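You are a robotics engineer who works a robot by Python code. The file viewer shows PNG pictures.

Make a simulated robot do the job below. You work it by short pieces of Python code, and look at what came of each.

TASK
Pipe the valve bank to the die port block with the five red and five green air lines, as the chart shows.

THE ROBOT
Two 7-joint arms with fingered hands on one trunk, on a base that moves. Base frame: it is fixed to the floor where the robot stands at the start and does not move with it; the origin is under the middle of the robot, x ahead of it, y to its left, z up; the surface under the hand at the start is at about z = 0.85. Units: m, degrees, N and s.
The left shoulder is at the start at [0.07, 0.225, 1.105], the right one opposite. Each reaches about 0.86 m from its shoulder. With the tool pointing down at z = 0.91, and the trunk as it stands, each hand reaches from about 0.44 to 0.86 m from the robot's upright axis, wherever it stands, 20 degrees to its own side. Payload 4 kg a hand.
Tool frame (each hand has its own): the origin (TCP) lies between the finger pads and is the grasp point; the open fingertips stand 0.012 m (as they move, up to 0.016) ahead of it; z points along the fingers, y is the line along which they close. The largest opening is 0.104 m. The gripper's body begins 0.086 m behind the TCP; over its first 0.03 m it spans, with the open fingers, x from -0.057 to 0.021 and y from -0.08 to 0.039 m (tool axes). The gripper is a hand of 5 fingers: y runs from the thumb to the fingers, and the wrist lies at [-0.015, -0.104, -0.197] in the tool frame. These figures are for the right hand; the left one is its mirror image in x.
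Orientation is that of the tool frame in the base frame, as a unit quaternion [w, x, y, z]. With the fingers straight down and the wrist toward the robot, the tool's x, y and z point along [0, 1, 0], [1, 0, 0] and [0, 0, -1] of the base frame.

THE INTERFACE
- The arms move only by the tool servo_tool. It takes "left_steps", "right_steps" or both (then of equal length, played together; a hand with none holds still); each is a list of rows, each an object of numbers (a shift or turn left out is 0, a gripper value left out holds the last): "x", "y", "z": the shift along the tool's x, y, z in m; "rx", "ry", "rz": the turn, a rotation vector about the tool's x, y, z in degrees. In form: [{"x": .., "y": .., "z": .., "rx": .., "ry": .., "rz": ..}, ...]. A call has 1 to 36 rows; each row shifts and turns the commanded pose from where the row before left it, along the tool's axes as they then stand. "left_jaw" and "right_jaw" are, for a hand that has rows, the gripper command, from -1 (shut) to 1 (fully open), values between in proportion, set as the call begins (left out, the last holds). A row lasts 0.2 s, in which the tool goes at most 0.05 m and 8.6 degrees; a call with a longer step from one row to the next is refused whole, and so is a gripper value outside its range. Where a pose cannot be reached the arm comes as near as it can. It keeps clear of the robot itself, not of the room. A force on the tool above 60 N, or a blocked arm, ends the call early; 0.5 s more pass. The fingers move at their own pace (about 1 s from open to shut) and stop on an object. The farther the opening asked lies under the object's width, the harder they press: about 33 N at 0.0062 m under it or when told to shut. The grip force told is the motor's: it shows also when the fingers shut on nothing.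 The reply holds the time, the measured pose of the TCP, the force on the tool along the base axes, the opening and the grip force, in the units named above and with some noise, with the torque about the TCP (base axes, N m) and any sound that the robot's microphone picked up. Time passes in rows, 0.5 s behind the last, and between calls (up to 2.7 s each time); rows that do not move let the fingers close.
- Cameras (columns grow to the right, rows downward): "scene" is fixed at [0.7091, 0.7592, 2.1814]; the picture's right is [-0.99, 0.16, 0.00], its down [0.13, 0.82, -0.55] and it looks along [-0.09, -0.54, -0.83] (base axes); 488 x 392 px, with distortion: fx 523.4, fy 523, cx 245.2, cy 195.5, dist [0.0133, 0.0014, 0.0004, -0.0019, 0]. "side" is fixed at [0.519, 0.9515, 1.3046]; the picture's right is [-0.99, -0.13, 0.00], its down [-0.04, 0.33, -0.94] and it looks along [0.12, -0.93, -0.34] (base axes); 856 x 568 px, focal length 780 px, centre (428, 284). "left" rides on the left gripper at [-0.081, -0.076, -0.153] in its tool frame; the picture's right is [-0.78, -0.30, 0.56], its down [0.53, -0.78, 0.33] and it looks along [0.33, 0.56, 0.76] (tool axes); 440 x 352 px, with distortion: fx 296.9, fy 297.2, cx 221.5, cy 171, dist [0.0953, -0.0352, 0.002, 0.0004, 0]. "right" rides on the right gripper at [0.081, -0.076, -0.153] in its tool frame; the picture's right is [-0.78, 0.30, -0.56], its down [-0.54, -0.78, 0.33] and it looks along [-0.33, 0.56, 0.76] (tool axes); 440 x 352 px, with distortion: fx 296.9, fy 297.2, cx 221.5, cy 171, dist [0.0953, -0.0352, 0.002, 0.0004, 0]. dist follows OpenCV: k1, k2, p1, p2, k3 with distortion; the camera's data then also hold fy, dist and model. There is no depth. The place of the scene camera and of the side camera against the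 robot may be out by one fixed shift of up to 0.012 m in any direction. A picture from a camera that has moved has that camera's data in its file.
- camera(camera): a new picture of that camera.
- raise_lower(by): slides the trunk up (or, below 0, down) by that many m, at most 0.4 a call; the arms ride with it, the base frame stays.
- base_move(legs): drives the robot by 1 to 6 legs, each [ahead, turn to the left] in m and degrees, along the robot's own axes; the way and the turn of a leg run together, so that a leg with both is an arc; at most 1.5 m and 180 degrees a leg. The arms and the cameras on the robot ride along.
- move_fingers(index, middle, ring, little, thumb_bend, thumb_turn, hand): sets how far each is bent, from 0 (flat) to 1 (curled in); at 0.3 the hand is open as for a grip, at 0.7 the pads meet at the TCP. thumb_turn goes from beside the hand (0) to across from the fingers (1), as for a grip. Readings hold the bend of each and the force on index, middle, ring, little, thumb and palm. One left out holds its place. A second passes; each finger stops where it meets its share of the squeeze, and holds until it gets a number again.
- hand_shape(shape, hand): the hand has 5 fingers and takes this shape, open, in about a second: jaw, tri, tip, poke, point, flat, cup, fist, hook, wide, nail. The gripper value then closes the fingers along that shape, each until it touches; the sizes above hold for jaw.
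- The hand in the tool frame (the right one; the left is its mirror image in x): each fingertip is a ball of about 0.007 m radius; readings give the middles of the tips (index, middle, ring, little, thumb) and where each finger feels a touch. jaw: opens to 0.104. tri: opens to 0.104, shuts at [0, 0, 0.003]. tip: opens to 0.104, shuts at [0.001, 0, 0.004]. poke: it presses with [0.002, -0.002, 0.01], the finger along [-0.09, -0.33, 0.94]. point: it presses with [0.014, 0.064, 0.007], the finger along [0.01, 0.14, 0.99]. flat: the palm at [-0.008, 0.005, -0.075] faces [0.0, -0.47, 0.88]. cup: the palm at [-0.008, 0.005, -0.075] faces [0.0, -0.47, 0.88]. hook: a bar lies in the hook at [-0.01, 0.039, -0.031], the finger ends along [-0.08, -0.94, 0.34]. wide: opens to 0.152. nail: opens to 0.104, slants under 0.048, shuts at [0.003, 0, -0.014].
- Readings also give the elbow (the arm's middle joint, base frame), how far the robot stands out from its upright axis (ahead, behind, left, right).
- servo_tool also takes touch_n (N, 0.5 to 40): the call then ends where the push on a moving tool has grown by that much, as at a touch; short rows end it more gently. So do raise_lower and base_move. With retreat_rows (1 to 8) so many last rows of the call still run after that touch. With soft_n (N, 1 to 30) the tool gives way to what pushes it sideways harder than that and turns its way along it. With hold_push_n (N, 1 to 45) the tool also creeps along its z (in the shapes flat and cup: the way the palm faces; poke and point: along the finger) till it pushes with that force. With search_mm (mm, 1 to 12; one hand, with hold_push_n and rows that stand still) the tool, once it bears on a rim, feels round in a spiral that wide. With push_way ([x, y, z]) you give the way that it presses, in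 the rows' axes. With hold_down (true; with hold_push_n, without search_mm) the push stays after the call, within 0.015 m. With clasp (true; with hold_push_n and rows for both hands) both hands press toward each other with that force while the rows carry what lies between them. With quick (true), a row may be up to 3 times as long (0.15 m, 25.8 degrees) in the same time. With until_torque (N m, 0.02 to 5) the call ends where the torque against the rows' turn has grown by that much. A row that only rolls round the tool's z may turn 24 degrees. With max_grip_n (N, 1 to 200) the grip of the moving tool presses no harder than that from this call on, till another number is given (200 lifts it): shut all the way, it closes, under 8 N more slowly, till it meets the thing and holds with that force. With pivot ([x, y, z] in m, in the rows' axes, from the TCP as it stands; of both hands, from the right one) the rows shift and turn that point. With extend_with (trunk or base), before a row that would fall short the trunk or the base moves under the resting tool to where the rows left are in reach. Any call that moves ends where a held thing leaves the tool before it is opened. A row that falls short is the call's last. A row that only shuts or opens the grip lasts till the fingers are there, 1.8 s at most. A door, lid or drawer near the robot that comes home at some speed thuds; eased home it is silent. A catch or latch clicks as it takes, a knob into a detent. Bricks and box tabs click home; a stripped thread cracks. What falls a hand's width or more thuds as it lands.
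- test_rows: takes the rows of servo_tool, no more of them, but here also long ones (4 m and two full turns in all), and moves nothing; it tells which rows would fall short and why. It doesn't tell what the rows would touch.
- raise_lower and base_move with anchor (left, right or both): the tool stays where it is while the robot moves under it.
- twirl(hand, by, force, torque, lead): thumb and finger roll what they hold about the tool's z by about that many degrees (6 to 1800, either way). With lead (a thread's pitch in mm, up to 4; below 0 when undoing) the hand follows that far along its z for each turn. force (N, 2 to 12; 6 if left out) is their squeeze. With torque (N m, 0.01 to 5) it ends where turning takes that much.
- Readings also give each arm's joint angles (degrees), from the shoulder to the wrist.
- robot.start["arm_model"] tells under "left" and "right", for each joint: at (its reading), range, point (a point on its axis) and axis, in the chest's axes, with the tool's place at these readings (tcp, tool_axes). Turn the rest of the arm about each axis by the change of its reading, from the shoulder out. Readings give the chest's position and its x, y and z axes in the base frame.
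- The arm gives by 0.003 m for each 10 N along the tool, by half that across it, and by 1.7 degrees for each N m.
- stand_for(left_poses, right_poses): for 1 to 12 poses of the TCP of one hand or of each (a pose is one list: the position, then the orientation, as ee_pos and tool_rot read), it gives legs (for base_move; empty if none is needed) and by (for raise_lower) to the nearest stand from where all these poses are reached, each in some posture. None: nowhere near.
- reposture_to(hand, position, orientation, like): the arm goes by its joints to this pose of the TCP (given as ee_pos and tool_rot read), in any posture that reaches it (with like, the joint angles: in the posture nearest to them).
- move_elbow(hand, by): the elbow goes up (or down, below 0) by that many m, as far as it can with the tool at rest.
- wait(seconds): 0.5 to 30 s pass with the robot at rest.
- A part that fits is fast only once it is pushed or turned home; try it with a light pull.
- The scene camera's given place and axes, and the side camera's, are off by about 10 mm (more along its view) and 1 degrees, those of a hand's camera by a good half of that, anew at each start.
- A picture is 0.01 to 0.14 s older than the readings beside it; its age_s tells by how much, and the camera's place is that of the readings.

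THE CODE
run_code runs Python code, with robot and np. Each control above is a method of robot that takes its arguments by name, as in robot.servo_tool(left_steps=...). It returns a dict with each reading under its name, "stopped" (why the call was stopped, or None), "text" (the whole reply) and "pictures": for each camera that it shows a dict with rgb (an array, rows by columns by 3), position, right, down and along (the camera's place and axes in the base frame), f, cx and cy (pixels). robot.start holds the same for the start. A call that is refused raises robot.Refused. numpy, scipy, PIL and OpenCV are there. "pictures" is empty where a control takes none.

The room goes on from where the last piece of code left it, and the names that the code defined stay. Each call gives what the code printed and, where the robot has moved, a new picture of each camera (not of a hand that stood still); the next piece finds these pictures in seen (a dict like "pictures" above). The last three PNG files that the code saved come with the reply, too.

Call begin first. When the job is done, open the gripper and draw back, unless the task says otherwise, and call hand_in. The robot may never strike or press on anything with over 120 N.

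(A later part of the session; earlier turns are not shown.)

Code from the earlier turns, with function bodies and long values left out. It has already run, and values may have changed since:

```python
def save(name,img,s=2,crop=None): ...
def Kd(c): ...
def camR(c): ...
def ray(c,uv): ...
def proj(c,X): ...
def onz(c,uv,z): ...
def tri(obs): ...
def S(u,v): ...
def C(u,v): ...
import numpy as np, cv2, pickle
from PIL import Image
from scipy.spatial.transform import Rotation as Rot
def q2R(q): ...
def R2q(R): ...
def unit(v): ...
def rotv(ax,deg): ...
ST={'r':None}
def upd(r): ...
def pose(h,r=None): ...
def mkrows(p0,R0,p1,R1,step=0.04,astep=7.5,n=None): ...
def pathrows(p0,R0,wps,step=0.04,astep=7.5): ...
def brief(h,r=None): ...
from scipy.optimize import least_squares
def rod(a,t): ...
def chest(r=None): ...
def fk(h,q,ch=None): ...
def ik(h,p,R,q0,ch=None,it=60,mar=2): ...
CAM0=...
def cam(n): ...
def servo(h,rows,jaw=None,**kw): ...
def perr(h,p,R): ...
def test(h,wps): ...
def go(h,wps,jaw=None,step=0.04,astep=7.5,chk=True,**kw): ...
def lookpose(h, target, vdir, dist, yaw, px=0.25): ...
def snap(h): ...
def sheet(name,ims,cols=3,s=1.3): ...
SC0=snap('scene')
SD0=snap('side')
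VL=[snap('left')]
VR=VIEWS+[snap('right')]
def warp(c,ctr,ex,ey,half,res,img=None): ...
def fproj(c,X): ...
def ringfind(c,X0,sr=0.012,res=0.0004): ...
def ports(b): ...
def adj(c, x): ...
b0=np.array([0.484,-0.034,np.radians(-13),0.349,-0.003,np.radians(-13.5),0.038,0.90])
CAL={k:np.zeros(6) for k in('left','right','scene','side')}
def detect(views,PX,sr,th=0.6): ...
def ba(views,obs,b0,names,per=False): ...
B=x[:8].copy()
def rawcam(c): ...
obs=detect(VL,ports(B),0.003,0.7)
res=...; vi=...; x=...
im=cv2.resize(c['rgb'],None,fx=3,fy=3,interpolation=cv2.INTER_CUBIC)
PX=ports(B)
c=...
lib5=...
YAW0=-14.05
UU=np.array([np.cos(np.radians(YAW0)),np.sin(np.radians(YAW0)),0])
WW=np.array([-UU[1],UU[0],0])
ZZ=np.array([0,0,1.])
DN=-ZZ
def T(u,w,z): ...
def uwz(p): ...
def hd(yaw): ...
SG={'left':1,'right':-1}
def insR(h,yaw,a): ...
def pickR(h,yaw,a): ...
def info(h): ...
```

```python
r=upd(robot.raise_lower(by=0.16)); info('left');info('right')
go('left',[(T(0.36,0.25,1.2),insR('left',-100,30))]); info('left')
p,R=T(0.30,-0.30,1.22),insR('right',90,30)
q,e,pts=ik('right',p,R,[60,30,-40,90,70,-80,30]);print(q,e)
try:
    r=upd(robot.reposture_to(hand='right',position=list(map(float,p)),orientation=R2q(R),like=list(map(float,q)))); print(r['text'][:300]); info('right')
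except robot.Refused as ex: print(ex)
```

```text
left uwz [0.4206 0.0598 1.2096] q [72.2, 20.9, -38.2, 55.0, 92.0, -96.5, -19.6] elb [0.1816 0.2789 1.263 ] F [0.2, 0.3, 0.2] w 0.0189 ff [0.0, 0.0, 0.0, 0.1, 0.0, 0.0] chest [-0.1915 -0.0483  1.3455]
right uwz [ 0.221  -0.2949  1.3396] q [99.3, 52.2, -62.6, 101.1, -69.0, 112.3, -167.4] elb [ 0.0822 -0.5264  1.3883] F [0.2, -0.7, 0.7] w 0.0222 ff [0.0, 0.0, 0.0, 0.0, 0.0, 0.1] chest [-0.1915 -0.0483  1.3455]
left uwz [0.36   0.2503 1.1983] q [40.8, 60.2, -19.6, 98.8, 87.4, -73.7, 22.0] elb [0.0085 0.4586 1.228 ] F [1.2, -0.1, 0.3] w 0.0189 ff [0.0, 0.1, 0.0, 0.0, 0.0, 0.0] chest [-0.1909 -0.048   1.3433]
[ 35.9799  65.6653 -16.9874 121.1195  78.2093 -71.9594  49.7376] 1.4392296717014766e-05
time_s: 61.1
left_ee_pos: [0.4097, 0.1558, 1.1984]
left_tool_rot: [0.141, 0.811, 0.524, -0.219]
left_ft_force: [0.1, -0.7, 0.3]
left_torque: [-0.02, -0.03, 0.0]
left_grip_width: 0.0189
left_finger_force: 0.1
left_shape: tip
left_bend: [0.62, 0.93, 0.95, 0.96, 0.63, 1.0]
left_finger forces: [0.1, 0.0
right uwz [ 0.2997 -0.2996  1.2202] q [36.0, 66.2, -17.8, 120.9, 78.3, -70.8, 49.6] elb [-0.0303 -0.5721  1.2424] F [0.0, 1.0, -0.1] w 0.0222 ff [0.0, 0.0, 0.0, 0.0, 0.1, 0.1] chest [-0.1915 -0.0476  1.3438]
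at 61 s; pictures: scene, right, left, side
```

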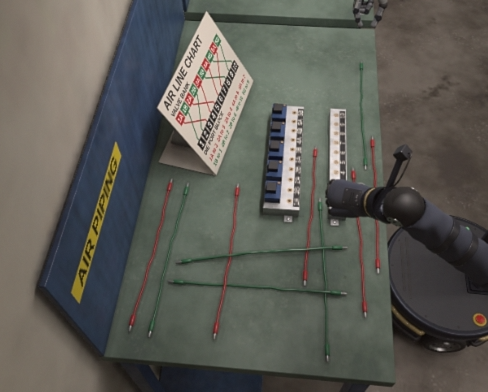

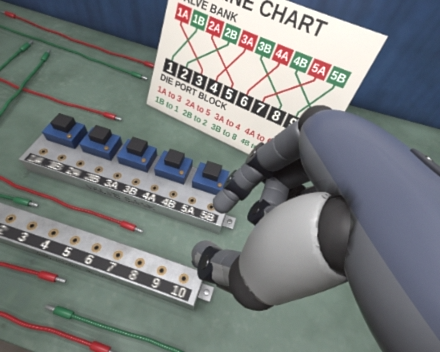

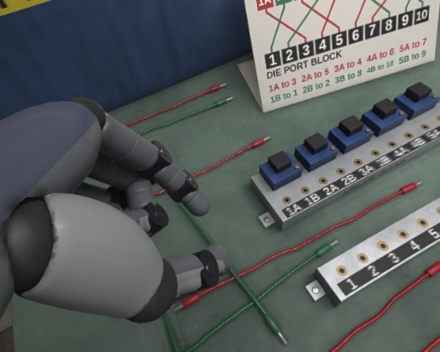

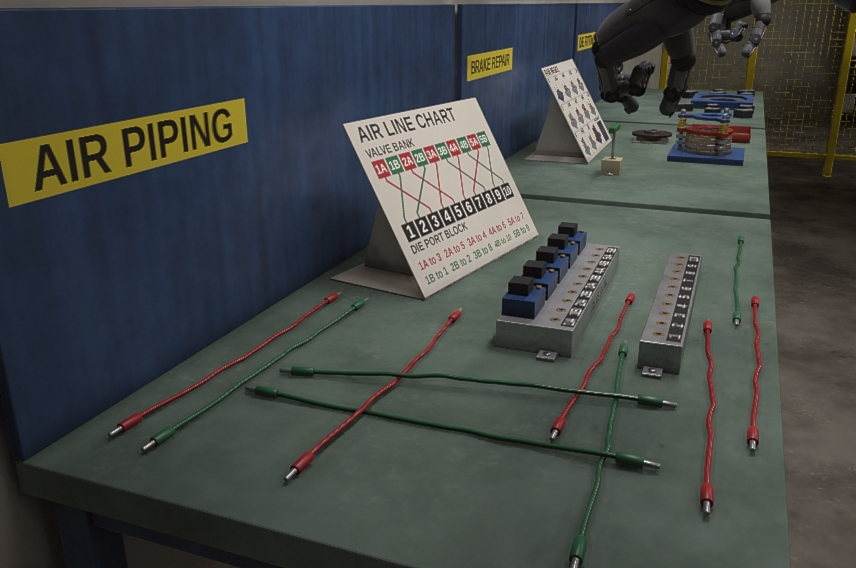

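```python
VL.append(snap('left'));VR.append(snap('right'))
PS=[(T(0.38,-0.16,1.04),insR('right',60,45)),(T(0.36,-0.1,1.03),insR('right',20,50)),(T(0.30,-0.12,1.02),insR('right',5,55)),(T(0.42,-0.2,1.04),insR('right',110,45)),(T(0.42,-0.24,1.05),insR('right',150,30)),
    (T(0.42,-0.2,1.05),insR('right',150,0)),(T(0.38,-0.18,1.05),insR('right',130,-20)),(T(0.36,-0.22,1.03),insR('right',100,-30)),(T(0.33,-0.16,1.03),insR('right',100,5))]
for p,R in PS:
    t=test('right',[(p,R)]); print(p,t.split('\n')[0][:200])
    if t.startswith('every'):
        go('right',[(p,R)]); e1=perr('right',p,R); upd(robot.wait(seconds=0.5)); print(e1,perr('right',p,R)); info('right'); VR.append(snap('right'))
sheet('a.png',[v['rgb'] for v in VR],4,1)
```

```text
[ 0.3298 -0.2475  1.04  ] every row is in reach
(0.0030549148174631325, 0.230725112954949) (0.003093798728867772, 0.3221629231419343)
right uwz [ 0.3785 -0.1623  1.0385] q [19.2, 29.9, -33.7, 113.8, 10.2, -61.3, 90.6] elb [-0.0161 -0.4314  1.0754] F [0.0, 0.6, -0.6] w 0.0222 ff [0.0, 0.0, 0.0, 0.0, 0.0, 0.1] chest [-0.1921 -0.0478  1.3461]
[ 0.325  -0.1844  1.03  ] every row is in reach
(0.00132069189114907, 0.15659688284853407) (0.0015374844578691072, 0.16197106362480898)
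right uwz [ 0.3612 -0.0997  1.0309] q [17.4, 3.2, -46.6, 105.4, -40.0, -91.0, 125.2] elb [-0.0128 -0.2775  1.0369] F [0.9, 0.2, -0.1] w 0.0222 ff [0.0, 0.1, 0.0, 0.0, 0.1, 0.0] chest [-0.1929 -0.0475  1.3461]
[ 0.2619 -0.1892  1.02  ] every row is in reach
(0.001882556592816414, 0.3186259592026752) (0.0017117408933276334, 0.3186259592026752)
right uwz [ 0.299  -0.1191  1.021 ] q [9.9, 1.5, -51.6, 107.3, -55.9, -101.2, 137.9] elb [-0.0564 -0.2671  1.023 ] F [0.6, -1.1, -0.2] w 0.0222 ff [0.1, 0.0, 0.0, 0.0, 0.0, 0.0] chest [-0.1918 -0.0472  1.3464]
[ 0.3589 -0.296   1.04  ] every row is in reach
(0.001386696764395391, 0.36705904906162723) (0.0019610660097948334, 0.4038826314334453)
right uwz [ 0.4213 -0.1993  1.0387] q [57.2, 43.7, -67.1, 72.6, 115.6, -43.7, -2.6] elb [ 0.0868 -0.491   1.2206] F [0.2, 0.3, 0.1] w 0.0222 ff [0.1, 0.1, 0.0, 0.0, 0.1, 0.1] chest [-0.1921 -0.0483  1.3465]
[ 0.3492 -0.3348  1.05  ] every row is in reach
(0.001331686603216325, 0.2783959259188019) (0.0011626755717515354, 0.18831454882477508)
right uwz [ 0.419  -0.2397  1.0506] q [69.2, 28.4, -65.9, 40.9, 114.3, -82.6, -46.1] elb [ 0.157 -0.417  1.245] F [0.2, 0.0, -0.3] w 0.0222 ff [0.0, 0.0, 0.0, 0.0, 0.0, 0.0] chest [-0.1919 -0.0485  1.3448]
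[ 0.3589 -0.296   1.05  ] every row is in reach
(0.0011259679269329669, 0.37785571994032596) (0.002640481787505251, 0.25283525497852793)
right uwz [ 0.4183 -0.2     1.048 ] q [70.2, 40.1, -76.2, 80.3, 91.0, -54.5, -27.4] elb [ 0.123  -0.4736  1.2617] F [0.3, 0.1, -0.3] w 0.0222 ff [0.1, 0.0, 0.1, 0.0, 0.0, 0.1] chest [-0.1929 -0.0477  1.3461]
[ 0.3249 -0.2669  1.05  ] every row is in reach
(0.004244357030040493, 0.38084294596526097) (0.004641587637103295, 0.2166307525513735)
right uwz [ 0.3841 -0.1809  1.052 ] q [70.0, 41.3, -83.4, 107.2, 39.6, -62.8, 27.2] elb [ 0.1225 -0.4802  1.2574] F [-0.4, 0.1, 0.0] w 0.0222 ff [0.0, 0.0, 0.1, 0.0, 0.0, 0.1] chest [-0.1929 -0.0473  1.3461]
[ 0.2958 -0.3008  1.03  ] every row is in reach
(0.001925077436336298, 0.5727049498643584) (0.0024132204980803437, 0.3386182882362138)
right uwz [ 0.3584 -0.2193  1.0284] q [66.6, 34.2, -86.8, 108.4, 22.3, -92.9, 53.7] elb [ 0.1362 -0.4445  1.234 ] F [0.4, -0.5, 0.5] w 0.0222 ff [0.0, 0.0, 0.0, 0.0, 0.1, 0.1] chest [-0.1915 -0.0486  1.3443]
[ 0.2813 -0.2353  1.03  ] every row is in reach
(0.002835847816865773, 0.032477158504143795) (0.0024337468853710817, 0.032477158504143795)
right uwz [ 0.3321 -0.1593  1.031 ] q [57.5, 42.7, -73.2, 113.6, 36.8, -69.9, 62.2] elb [ 0.0939 -0.4839  1.2181] F [0.4, 0.3, -0.5] w 0.0222 ff [0.0, 0.0, 0.0, 0.0, 0.1, 0.0] chest [-0.1931 -0.0478  1.3471]
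at 81 s; pictures: scene, right, side, a.png
```

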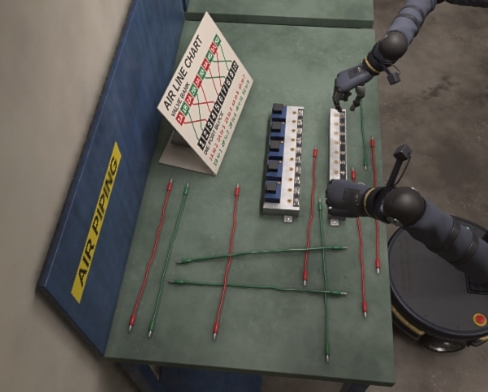

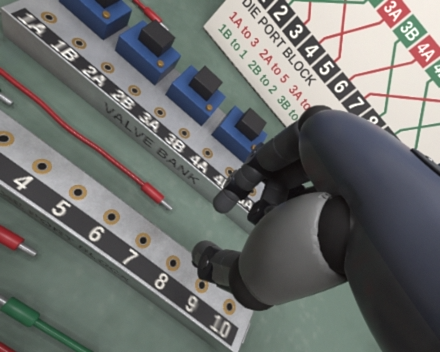

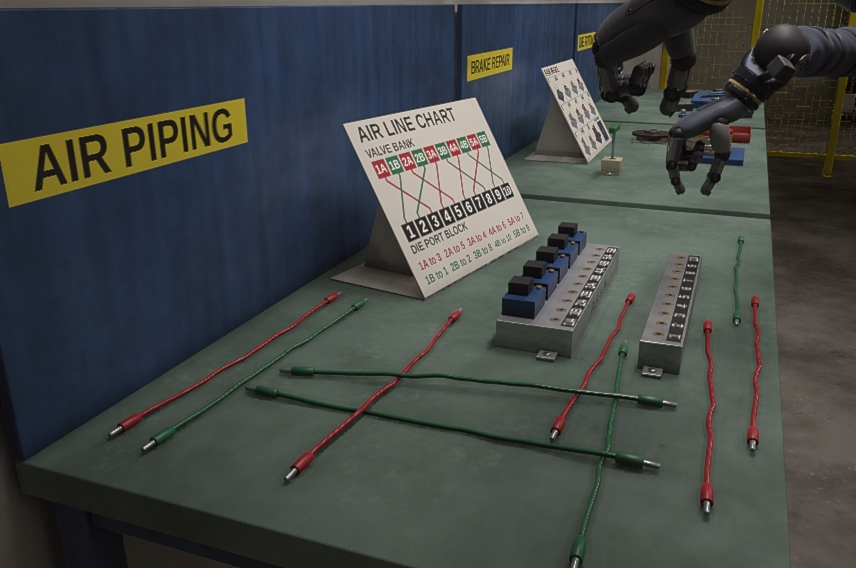

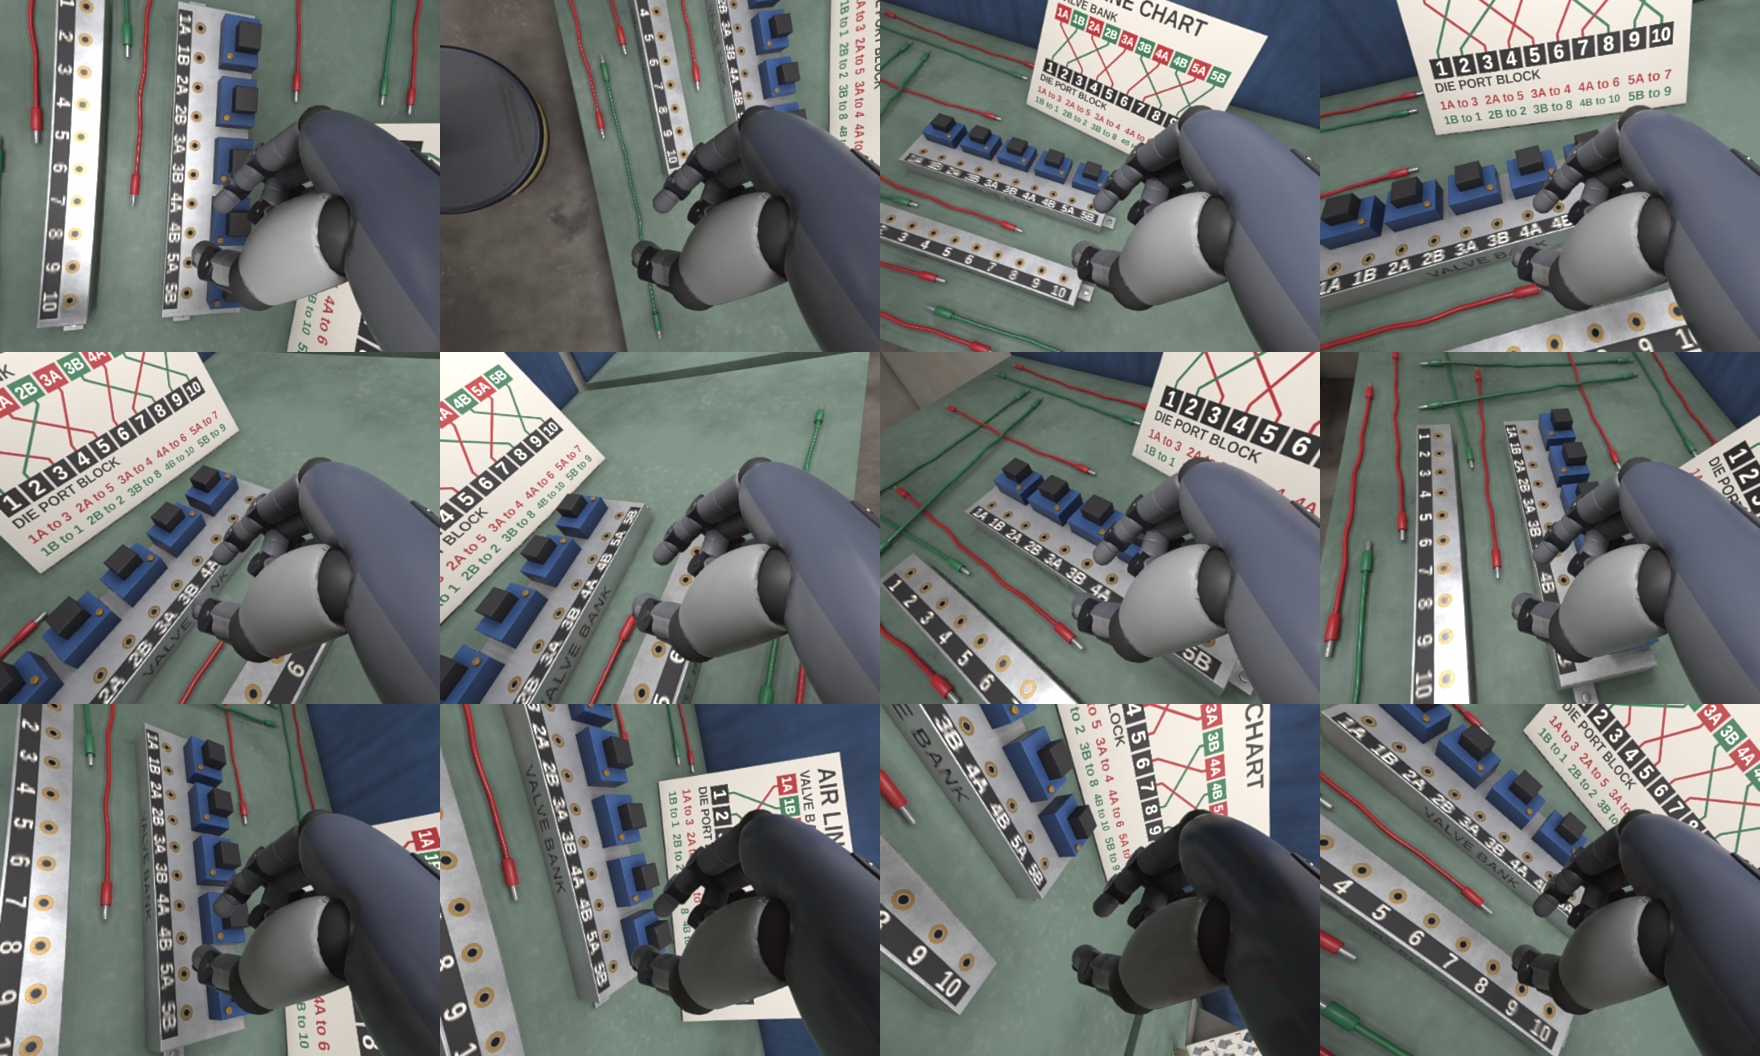

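```python
def mixcam(c):
    a=rawcam(c);d=dict(c);d['position']=(a['position']+np.array(c['position']))/2
    M=(camR(a)+camR(c))/2;U_,_,Vt=np.linalg.svd(M);d['right'],d['down'],d['along']=U_@Vt;return d
ALL=VL+VR
obs=detect([mixcam(c) for c in ALL],ports(B),0.012,0.72)
x,res,vi=ba([mixcam(c) for c in ALL],obs,B,['left','right'])
B=x[:8].copy();CAL['left']=x[8:14].copy();CAL['right']=x[14:20].copy()
obs=detect([mixcam(c) for c in ALL],ports(B),0.003,0.75);print(len(obs))
for nm,fn in(('given',lambda c:c),('tool',rawcam),('mix',mixcam)):
    x,res,vi=ba([fn(c) for c in ALL],obs,B,['left','right']);print(nm,x[:8],'\n',x[8:].reshape(2,6),res.std(0))
x,res,vi=ba([mixcam(c) for c in ALL],obs,B,['left','right'],True);print('per',x[:8],'\n',x[8:20].reshape(2,6),res.std(0),np.median(np.abs(res)));print(x[20:].reshape(-1,6).std(0))
B=x[:8].copy();CAL['left']=x[8:14].copy();CAL['right']=x[14:20].copy();PX=ports(B)
print(np.degrees(B[[2,5]]),uwz(PX)[[0,9,10,19]])
ims=[]
for h,cc in(('left',VL[10]),('right',VR[3])):
    c=adj(rawcam(cc),CAL[h]);im=cv2.resize(c['rgb'],None,fx=6,fy=6,interpolation=cv2.INTER_CUBIC)
    for t in np.array(ST['r'][h+'_fingertips'])[[0,4]]:
        X=c['tp']+c['tR']@t;uv=fproj(c,X);rad=0.007*297/np.linalg.norm(X-c['position'])
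        cv2.circle(im,tuple(np.round((uv+.5)*6-.5).astype(int)),int(rad*6),(0,255,0),1)
    ims.append(im[950:1800,900:1700])
Image.fromarray(np.hstack(ims)).save('a.png')
```

```text
341
given [ 0.4829 -0.0353 -0.2439  0.3518 -0.0028 -0.2434  0.038   0.8898] 
 [[ 0.0112  0.0027  0.0173 -0.0016  0.0027 -0.0079]
 [ 0.0001  0.0018  0.0043  0.0014 -0.0048  0.0128]] [0.5427 0.5897]
tool [ 0.4816 -0.0352 -0.2438  0.3506 -0.0028 -0.2428  0.0379  0.8909] 
 [[ 0.0125  0.002   0.0154 -0.003   0.0044 -0.0066]
 [ 0.002   0.0045  0.0041 -0.0045  0.0007  0.0101]] [0.5971 0.518 ]
mix [ 0.4822 -0.0353 -0.2441  0.3512 -0.0028 -0.2431  0.0379  0.8903] 
 [[ 0.0119  0.0024  0.0164 -0.0024  0.0036 -0.0073]
 [ 0.0012  0.0029  0.0043 -0.001  -0.0016  0.0113]] [0.3598 0.4092]
per [ 0.4818 -0.0352 -0.243   0.351  -0.0028 -0.2429  0.0379  0.8903] 
 [[ 0.012   0.0025  0.0165 -0.0027  0.0032 -0.0072]
 [ 0.002   0.0022  0.0042  0.0011  0.0005  0.0127]] [0.0707 0.0853] 0.03395791094079925
[0.0002 0.0002 0.0004 0.0006 0.0006 0.0006]
[-13.9242 -13.9182] [[ 0.4759  0.0828  0.8903]
 [ 0.4767 -0.2587  0.8903]
 [ 0.3411  0.0824  0.8903]
 [ 0.3419 -0.2591  0.8903]]
at 81 s; pictures: a.png
```

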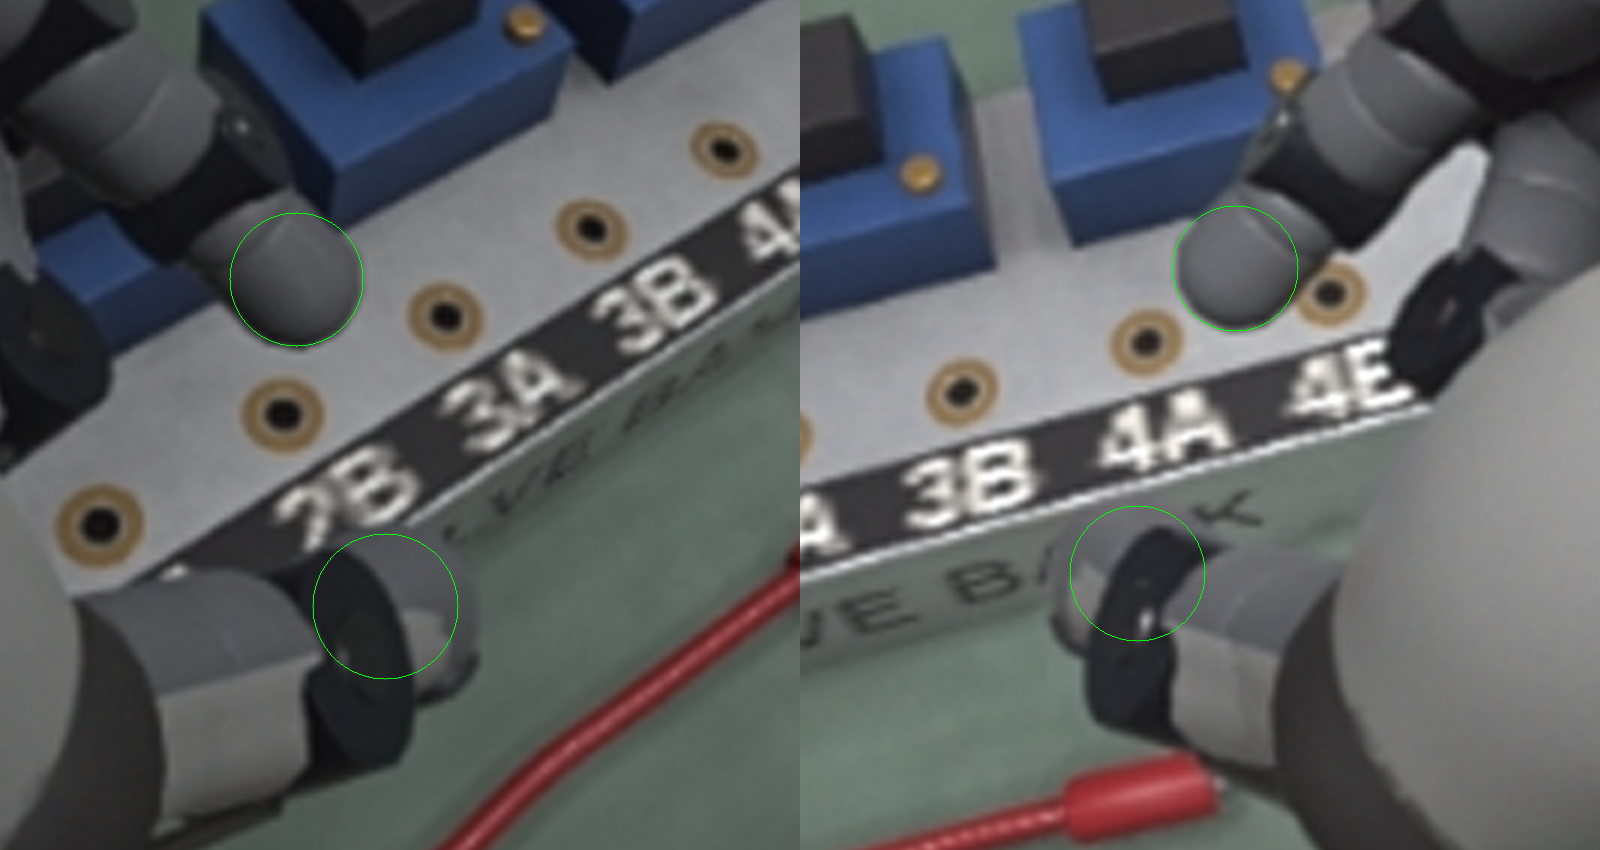

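```python
YAW0=float(np.degrees(B[[2,5]]).mean());UU=np.array([np.cos(np.radians(YAW0)),np.sin(np.radians(YAW0)),0]);WW=np.array([-UU[1],UU[0],0])
print(uwz(PX)[[0,9,10,19]])
def fitcam(c,X,uv,x0=None,sig=(.012,.02),px=0.2):
    f=lambda x: np.r_[((fproj(adj(c,x),X)-uv)/px).ravel(),x/np.array([sig[0]]*3+[sig[1]]*3)]
    s=least_squares(f,np.zeros(6) if x0 is None else x0,x_scale=0.001,loss='soft_l1',f_scale=2);return s.x,s.fun[:-6].reshape(-1,2)*px
def avgsnap(n,k=4):
    cs=[snap(n) for i in range(k)];c=cs[0];c['rgb']=np.mean([d['rgb'] for d in cs],0).round().astype(np.uint8);return c
for nm,c,k,uvs in(('scene',SC0,[0,9,10,19],[C(868,602),C(883,338),C(1008,611),C(1008,345)]),('side',SD0,[0,9,10,19],[S(900,917),S(1079,636),S(1313,975),S(1404,670)])):
    CAL[nm],res=fitcam(c,PX[k],np.array(uvs),px=0.5)
    ob=detect([c],PX,0.006,0.5)
    CAL[nm],res=fitcam(c,PX[[o[1] for o in ob]],np.array([o[2] for o in ob]),CAL[nm]);print(nm,len(ob),CAL[nm],res.std(0))
def cal(c):
    if c.get('cal'): return c
    d=adj(mixcam(c) if c['name'] in SG else c,CAL[c['name']]);d['cal']=True;return d
def ortho(c,u0,u1,w0,w1,z,res=0.001,grid=0.05):
    # picture: up=+u, left=+w
    im,X,uv=warp(c,T((u0+u1)/2,(w0+w1)/2,z),-WW,-UU,((w1-w0)/2,(u1-u0)/2),res);im=im.copy()
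    if grid:
        for u in np.arange(np.ceil(u0/grid)*grid,u1,grid):
            y=int(round((u1-u)/res));cv2.line(im,(0,y),(12,y),(255,255,0),1);cv2.putText(im,'%.2f'%u,(14,y+4),0,0.4,(255,255,0),1)
        for w in np.arange(np.ceil(w0/grid)*grid,w1,grid):
            xx=int(round((w1-w)/res));cv2.line(im,(xx,0),(xx,12),(255,255,0),1);cv2.putText(im,'%.2f'%w,(xx-16,24),0,0.4,(255,255,0),1)
    return im
Image.fromarray(ortho(cal(SC0),0.12,0.95,-0.6,0.62,0.856,0.0008)).save('a.png')
Image.fromarray(ortho(cal(SD0),0.12,0.95,-0.6,0.62,0.856,0.0008)).save('b.png')
```

```text
[[ 0.4761  0.0817  0.8903]
 [ 0.4761 -0.2598  0.8903]
 [ 0.3413  0.0817  0.8903]
 [ 0.3413 -0.2598  0.8903]]
scene 20 [0.0027 0.0026 0.0103 0.0074 0.0211 0.0012] [0.0875 0.0714]
side 20 [ 0.0002  0.0113  0.0042  0.0028  0.0072 -0.0024] [0.075  0.0412]
at 81 s; pictures: a.png, b.png
```

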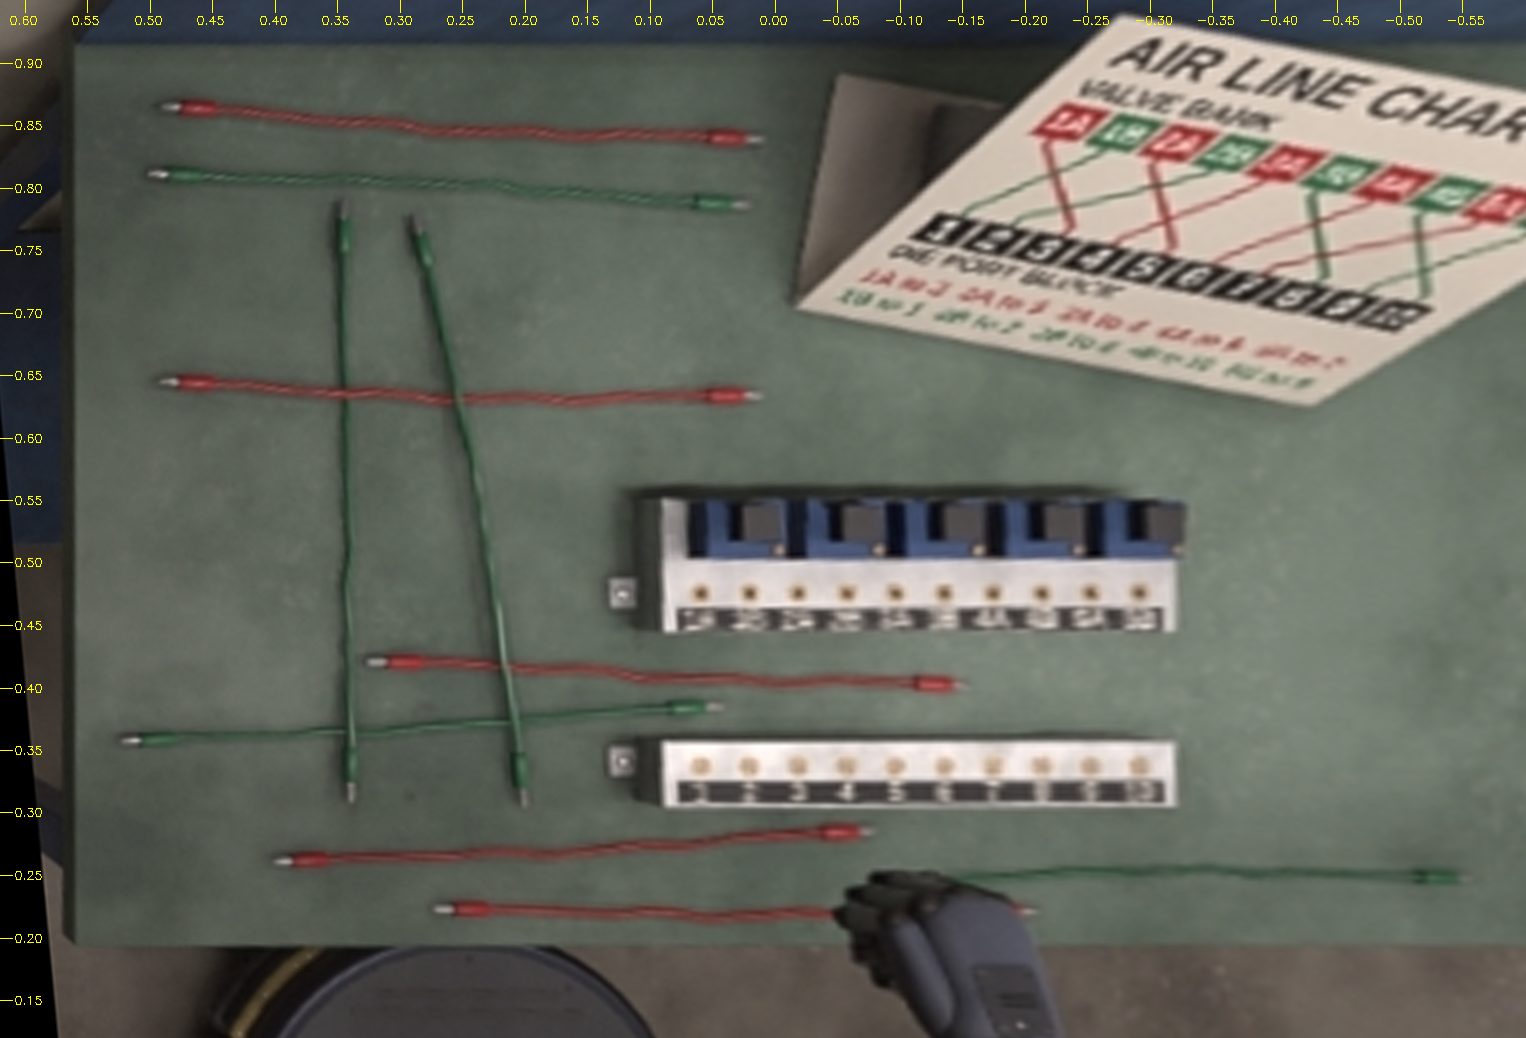

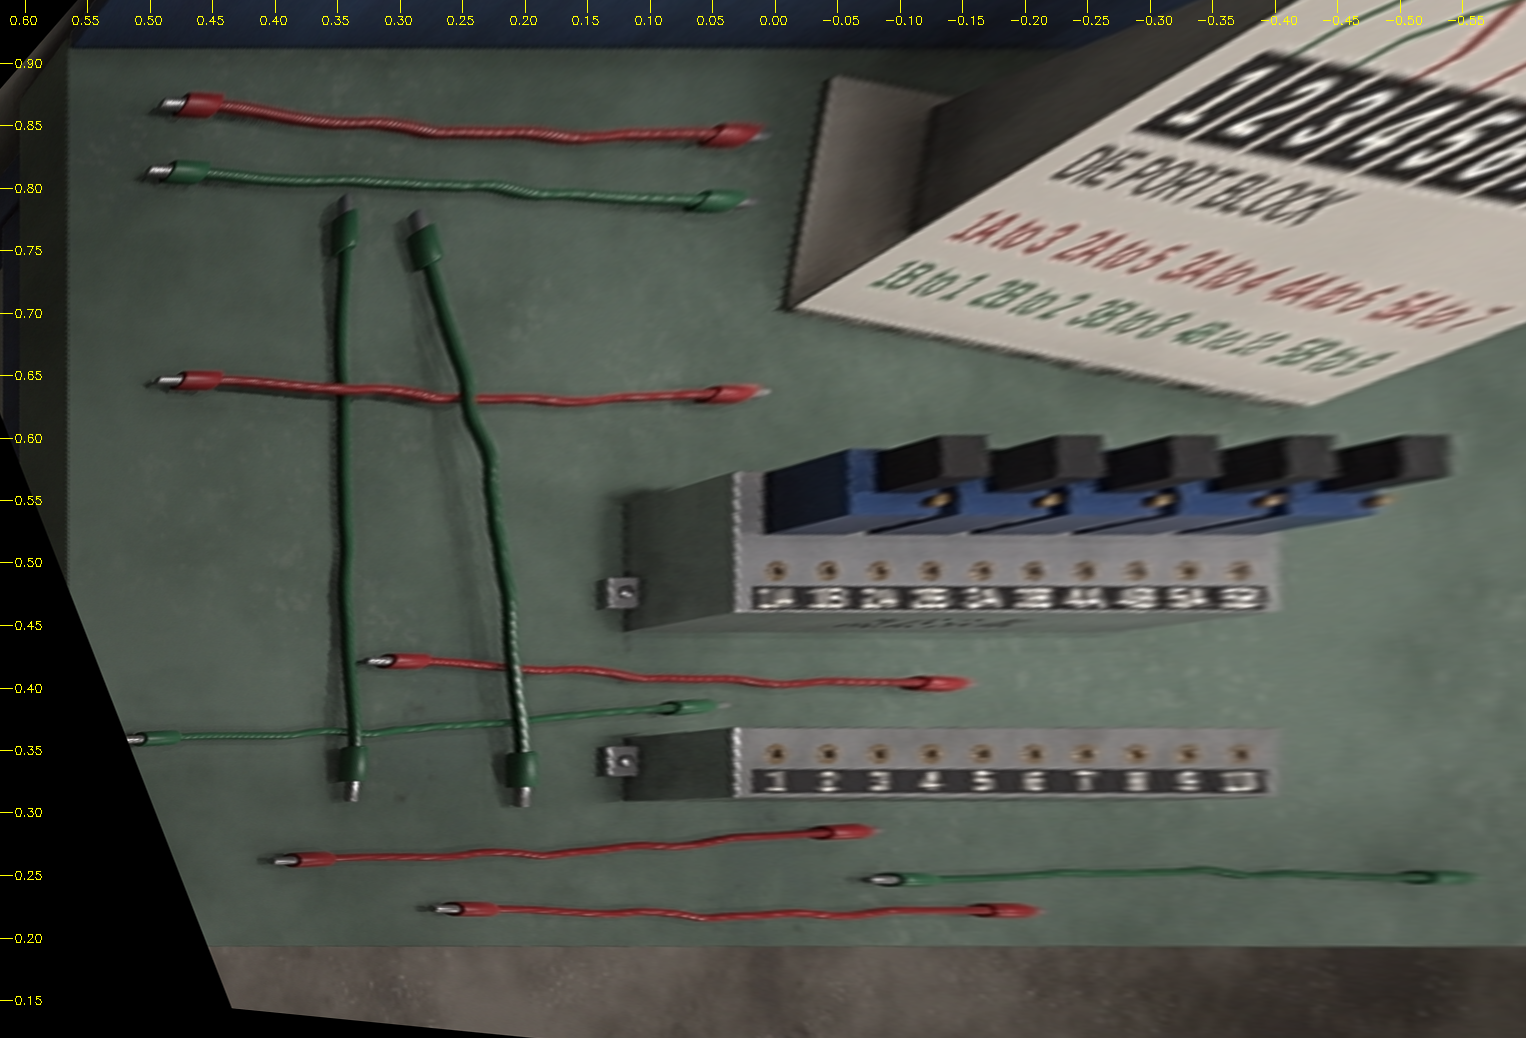

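```python
open('state.pkl','wb').write(pickle.dumps(dict(B=B,CAL=CAL)))
def fine(h,p,R,tol=0.0012):
    if perr(h,p,R)[0]>tol or perr(h,p,R)[1]>0.8: servo(h,mkrows(*pose(h),p,R,0.02,4))
R=pickR('right',-90,50);g=T(0.249,-0.527,0.8575)
go('right',[(T(0.27,-0.42,1.05),R),(g+[0,0,0.06],R)],jaw=-0.5);fine('right',g+[0,0,0.06],R);info('right')
c1=cal(snap('right'))
a=ortho(c1,0.21,0.29,-0.58,-0.46,0.8565,0.0002,0.01);b=ortho(cal(SC0),0.21,0.29,-0.58,-0.46,0.8565,0.0002,0.01);d=ortho(cal(VR[1]),0.21,0.29,-0.58,-0.46,0.8565,0.0002,0.01)
Image.fromarray(np.hstack([a,b,d])).save('a.png')
```

```text
right uwz [ 0.2486 -0.5248  0.9182] q [47.5, 71.7, -92.6, 109.4, 0.4, -68.1, 63.2] elb [-0.0358 -0.5755  1.2609] F [0.5, 0.5, -0.8] w 0.0268 ff [0.0, 0.1, 0.0, 0.0, 0.0, 0.0] chest [-0.1912 -0.0484  1.3456]
at 85 s; pictures: scene, right, side, a.png
```

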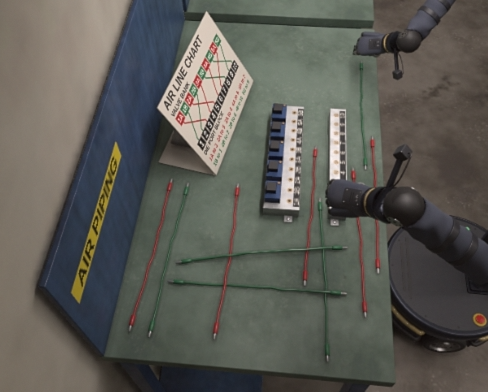

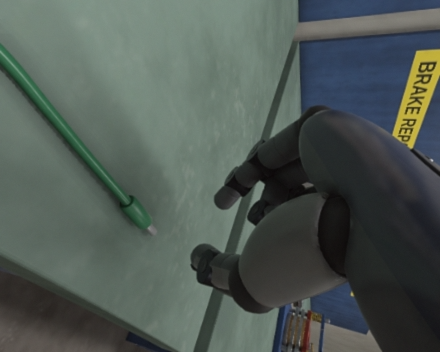

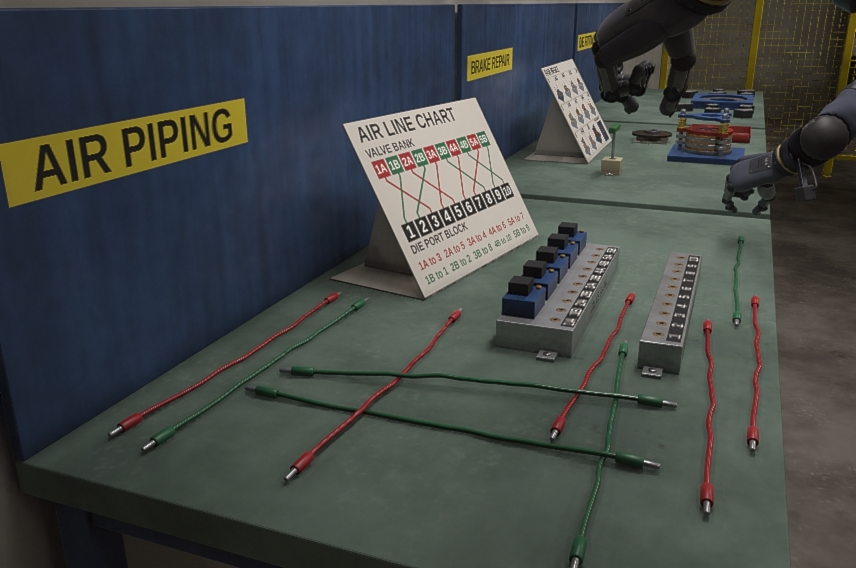

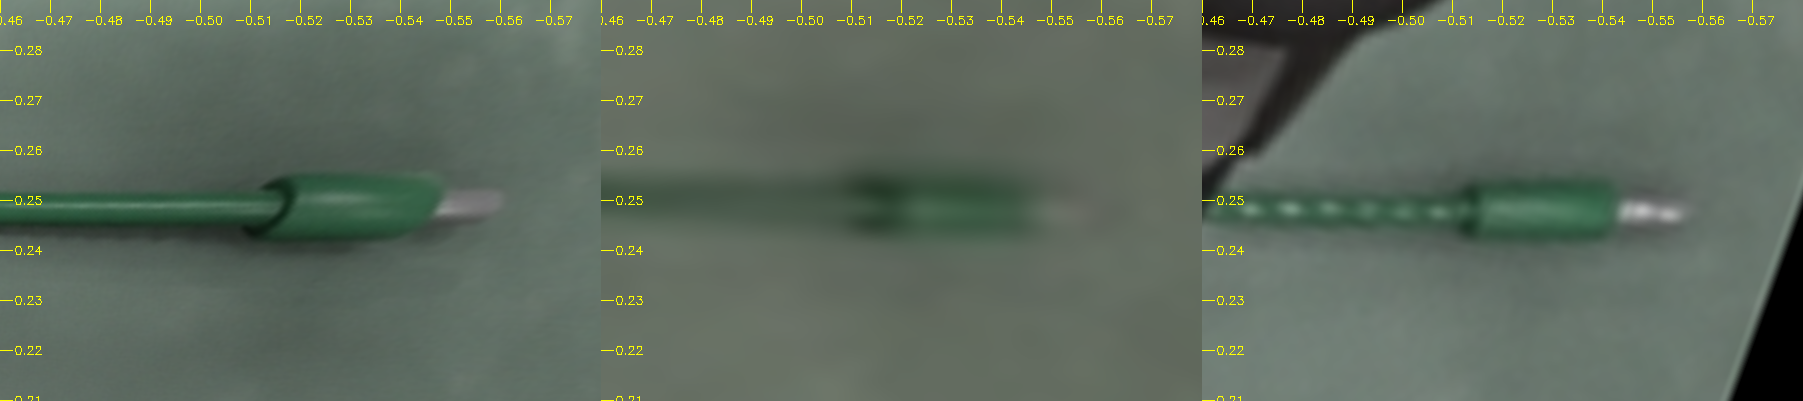

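```python
TIP=np.array([0,0,0.0035])
g=T(0.2483,-0.527,0.857);p=g-R@TIP
go('right',[(p+[0,0,0.012],R)],step=0.02);fine('right',p+[0,0,0.012],R);info('right')
r=servo('right',mkrows(*pose('right'),p+[0,0,-0.004],R,0.002),touch_n=2.0);info('right');print(r['text'][:200]);print(uwz(pose('right')[0]+pose('right')[1]@np.array(r['right_fingertips'])[0]),uwz(pose('right')[0]+pose('right')[1]@np.array(r['right_fingertips'])[4]))
save('a.png',snap('right')['rgb'],3,(100,120,340,320))
```

```text
right uwz [ 0.2476 -0.5242  0.87  ] q [43.2, 66.6, -93.2, 102.0, -3.7, -66.1, 67.6] elb [-0.0244 -0.5695  1.2351] F [0.8, -0.1, 0.3] w 0.0268 ff [0.0, 0.0, 0.0, 0.0, 0.0, 0.0] chest [-0.1911 -0.0484  1.3456]
STOPPED: stopped in row 8 (right hand): the force on the tool changed by as much as was asked; the commanded pose now lies on the row's line, as far along as the tool got
right uwz [ 0.2485 -0.5241  0.8627] q [43.9, 65.2, -95.2, 99.7, -4.3, -65.3, 69.3] elb [-0.0219 -0.5657  1.2337] F [-0.3, -0.1, 0.0] w 0.0272 ff [0.1, 0.0, 0.1, 0.1, 0.4, 0.0] chest [-0.1927 -0.0477  1.3464]
time_s: 88.2
left_ee_pos: [0.4106, 0.1556, 1.1977]
left_tool_rot: [0.141, 0.811, 0.524, -0.219]
left_ft_force: [-0.1, 0.3, 0.5]
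left_torque: [0.0, 0.01, 0.02]
left_grip_width: 0.0189
left_finger_force
[ 0.2689 -0.5265  0.86  ] [ 0.227  -0.5256  0.8603]
at 88 s; pictures: scene, right, side, a.png
```

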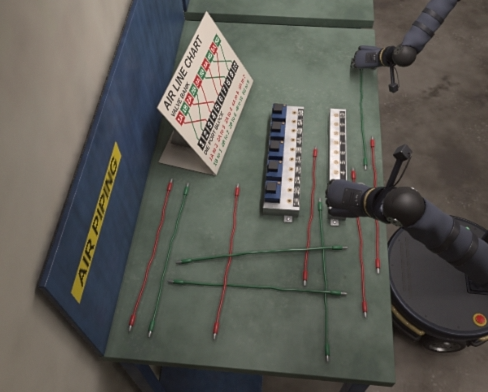

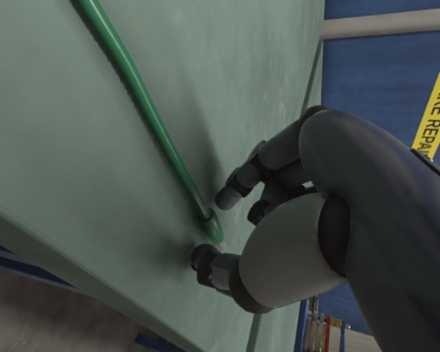

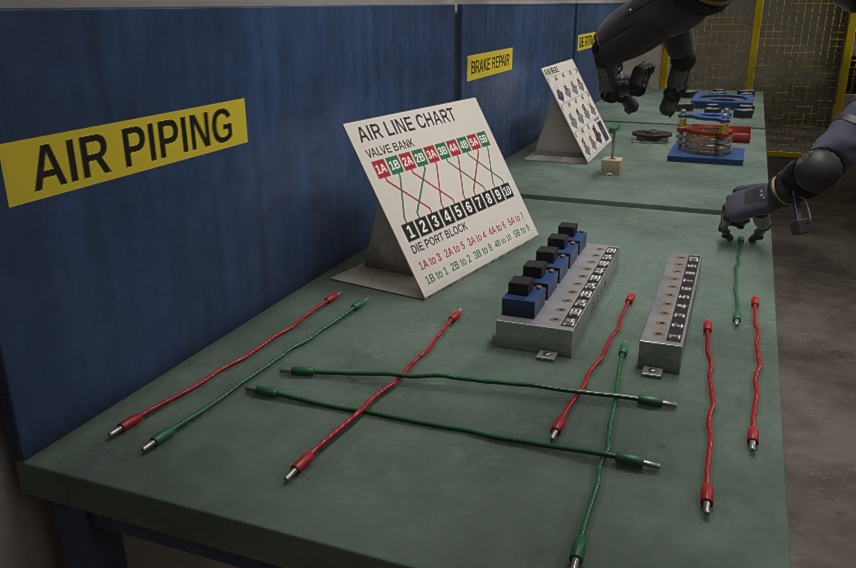

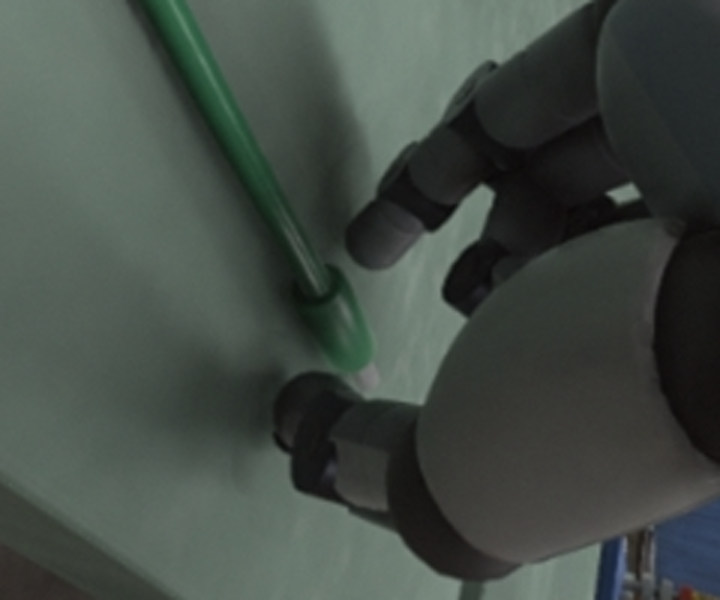

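```python
def rel(h,d,n=None,jaw=None,step=0.04,**kw):
    p,R=pose(h);return servo(h,mkrows(p,R,p+np.array(d,float),R,step,n=n),jaw,**kw)
r=rel('right',[0,0,-0.0015],n=3);info('right');print(r['right_fingertips'])
r=servo('right',[{}]*6,jaw=-1,max_grip_n=15);info('right');print(r['text'][r['text'].find('right_ee'):])
save('a.png',snap('right')['rgb'],3,(100,120,340,320))
```

```text
right uwz [ 0.2485 -0.5262  0.8606] q [43.8, 65.2, -95.2, 99.6, -4.3, -65.1, 69.3] elb [-0.0219 -0.5657  1.2337] F [0.3, 0.8, 1.9] w 0.0257 ff [0.1, 0.0, 0.1, 0.0, 2.2, 0.1] chest [-0.1913 -0.0465  1.3476]
[[-0.0001, 0.0204, 0.0037], [-0.0098, -0.0025, -0.0471], [-0.0251, -0.0069, -0.0551], [-0.0371, -0.008, -0.0622], [-0.0016, -0.0211, 0.0034]]
right uwz [ 0.2481 -0.5254  0.8624] q [43.9, 65.4, -95.1, 99.6, -4.1, -64.8, 69.2] elb [-0.0232 -0.5647  1.2347] F [1.1, -1.2, 5.1] w 0.0023 ff [16.7, 0.0, 0.0, 0.1, 13.6, 0.0] chest [-0.1914 -0.0466  1.3476]
right_ee_pos: [0.1144, -0.5697, 0.8624]
right_tool_rot: [0.211, 0.741, 0.579, -0.269]
right_ft_force: [1.1, -1.2, 5.1]
right_mean force: [0.96, -0.1, 3.96]
right_torque: [0.0, -0.05, 0.02]
right_grip_width: 0.0023
right_finger_force: 15.5
right_shape: tip
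right_bend: [0.65, 0.97, 0.99, 1.0, 0.69, 1.0]
right_finger forces: [16.7, 0.0, 0.0, 0.1, 13.6, 0.0]
right_fingertips: [[0.0007, 0.0108, 0.0053], [-0.0095, -0.0036, -0.054], [-0.0248, -0.0069, -0.062], [-0.0366, -0.0066, -0.0672], [0.0003, -0.0092, 0.0027]]
right_touch: [[0.0008, 0.0065, 0.0064], -, -, -, [0.0006, -0.0052, 0.0038]]
right_joint angles: [43.9, 65.4, -95.1, 99.6, -4.1, -64.8, 69.2]
right_elbow: [-0.1584, -0.5425, 1.2347]
right joints allow a turn about the tool's z of: [170.0, -230.0]
trunk travel left (down, up): [-0.842, 0.098]
robot x, y, heading: [-0.1998, 0.0004, -14.5]
stands out: [0.602, 0.27, 0.583, 0.585]
chest position: [-0.197, 0.0008, 1.3476]
chest axes: [[0.9676, -0.2525, 0.0001], [0.2525, 0.9676, -0.0004], [0.0, 0.0004, 1.0]]
at 91 s; pictures: scene, right, side, a.png
```

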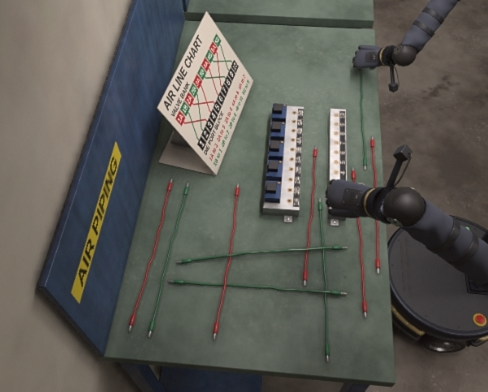

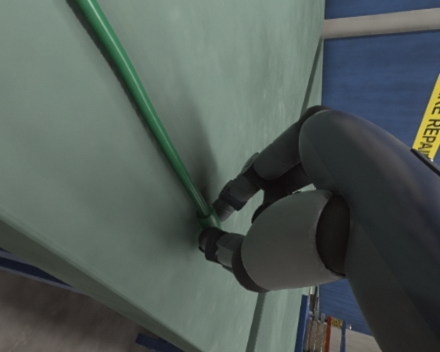

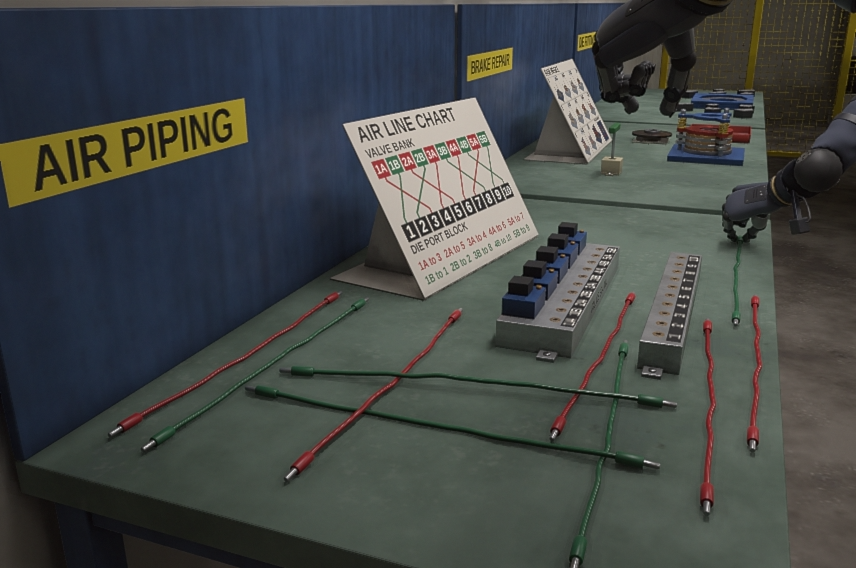

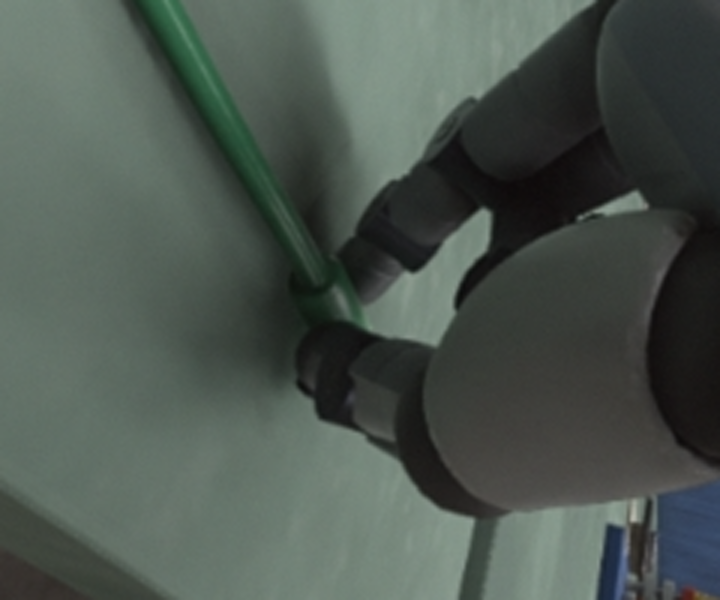

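```python
def touch(h):
    r=ST['r'];print('tips',r[h+'_fingertips'][0],r[h+'_fingertips'][4],'touch',r.get(h+'_touch'),'ff',r[h+'_finger forces'],'F',r.get(h+'_mean force',r[h+'_ft_force']),'Tq',r[h+'_torque'])
rel('right',[0,0,0.03],n=6);touch('right');i1=snap('right')['rgb']
rel('right',T(0,0.01,0.07),n=8);touch('right');i2=snap('right')['rgb']
sheet('a.png',[i1,i2],2,2)
save('b.png',snap('side')['rgb'],4,(600,100,856,360))
```

```text
tips [0.0002, 0.0101, 0.0046] [0.0, -0.0098, 0.0032] touch [[0.002, 0.006, 0.0062], None, None, None, [0.0015, -0.0051, 0.0046]] ff [6.7, 0.0, 0.0, 0.0, 7.0, 0.0] F [-0.3, 1.2, 0.1] Tq [-0.02, -0.05, 0.06]
tips [0.0002, 0.0101, 0.0046] [0.0, -0.0098, 0.0032] touch [[0.0019, 0.006, 0.0066], None, None, None, [0.0, -0.0047, 0.0058]] ff [6.5, 0.0, 0.0, 0.0, 6.8, 0.0] F [-0.1, -0.4, -0.5] Tq [0.01, -0.02, 0.03]
at 95 s; pictures: scene, right, side, a.png, b.png
```

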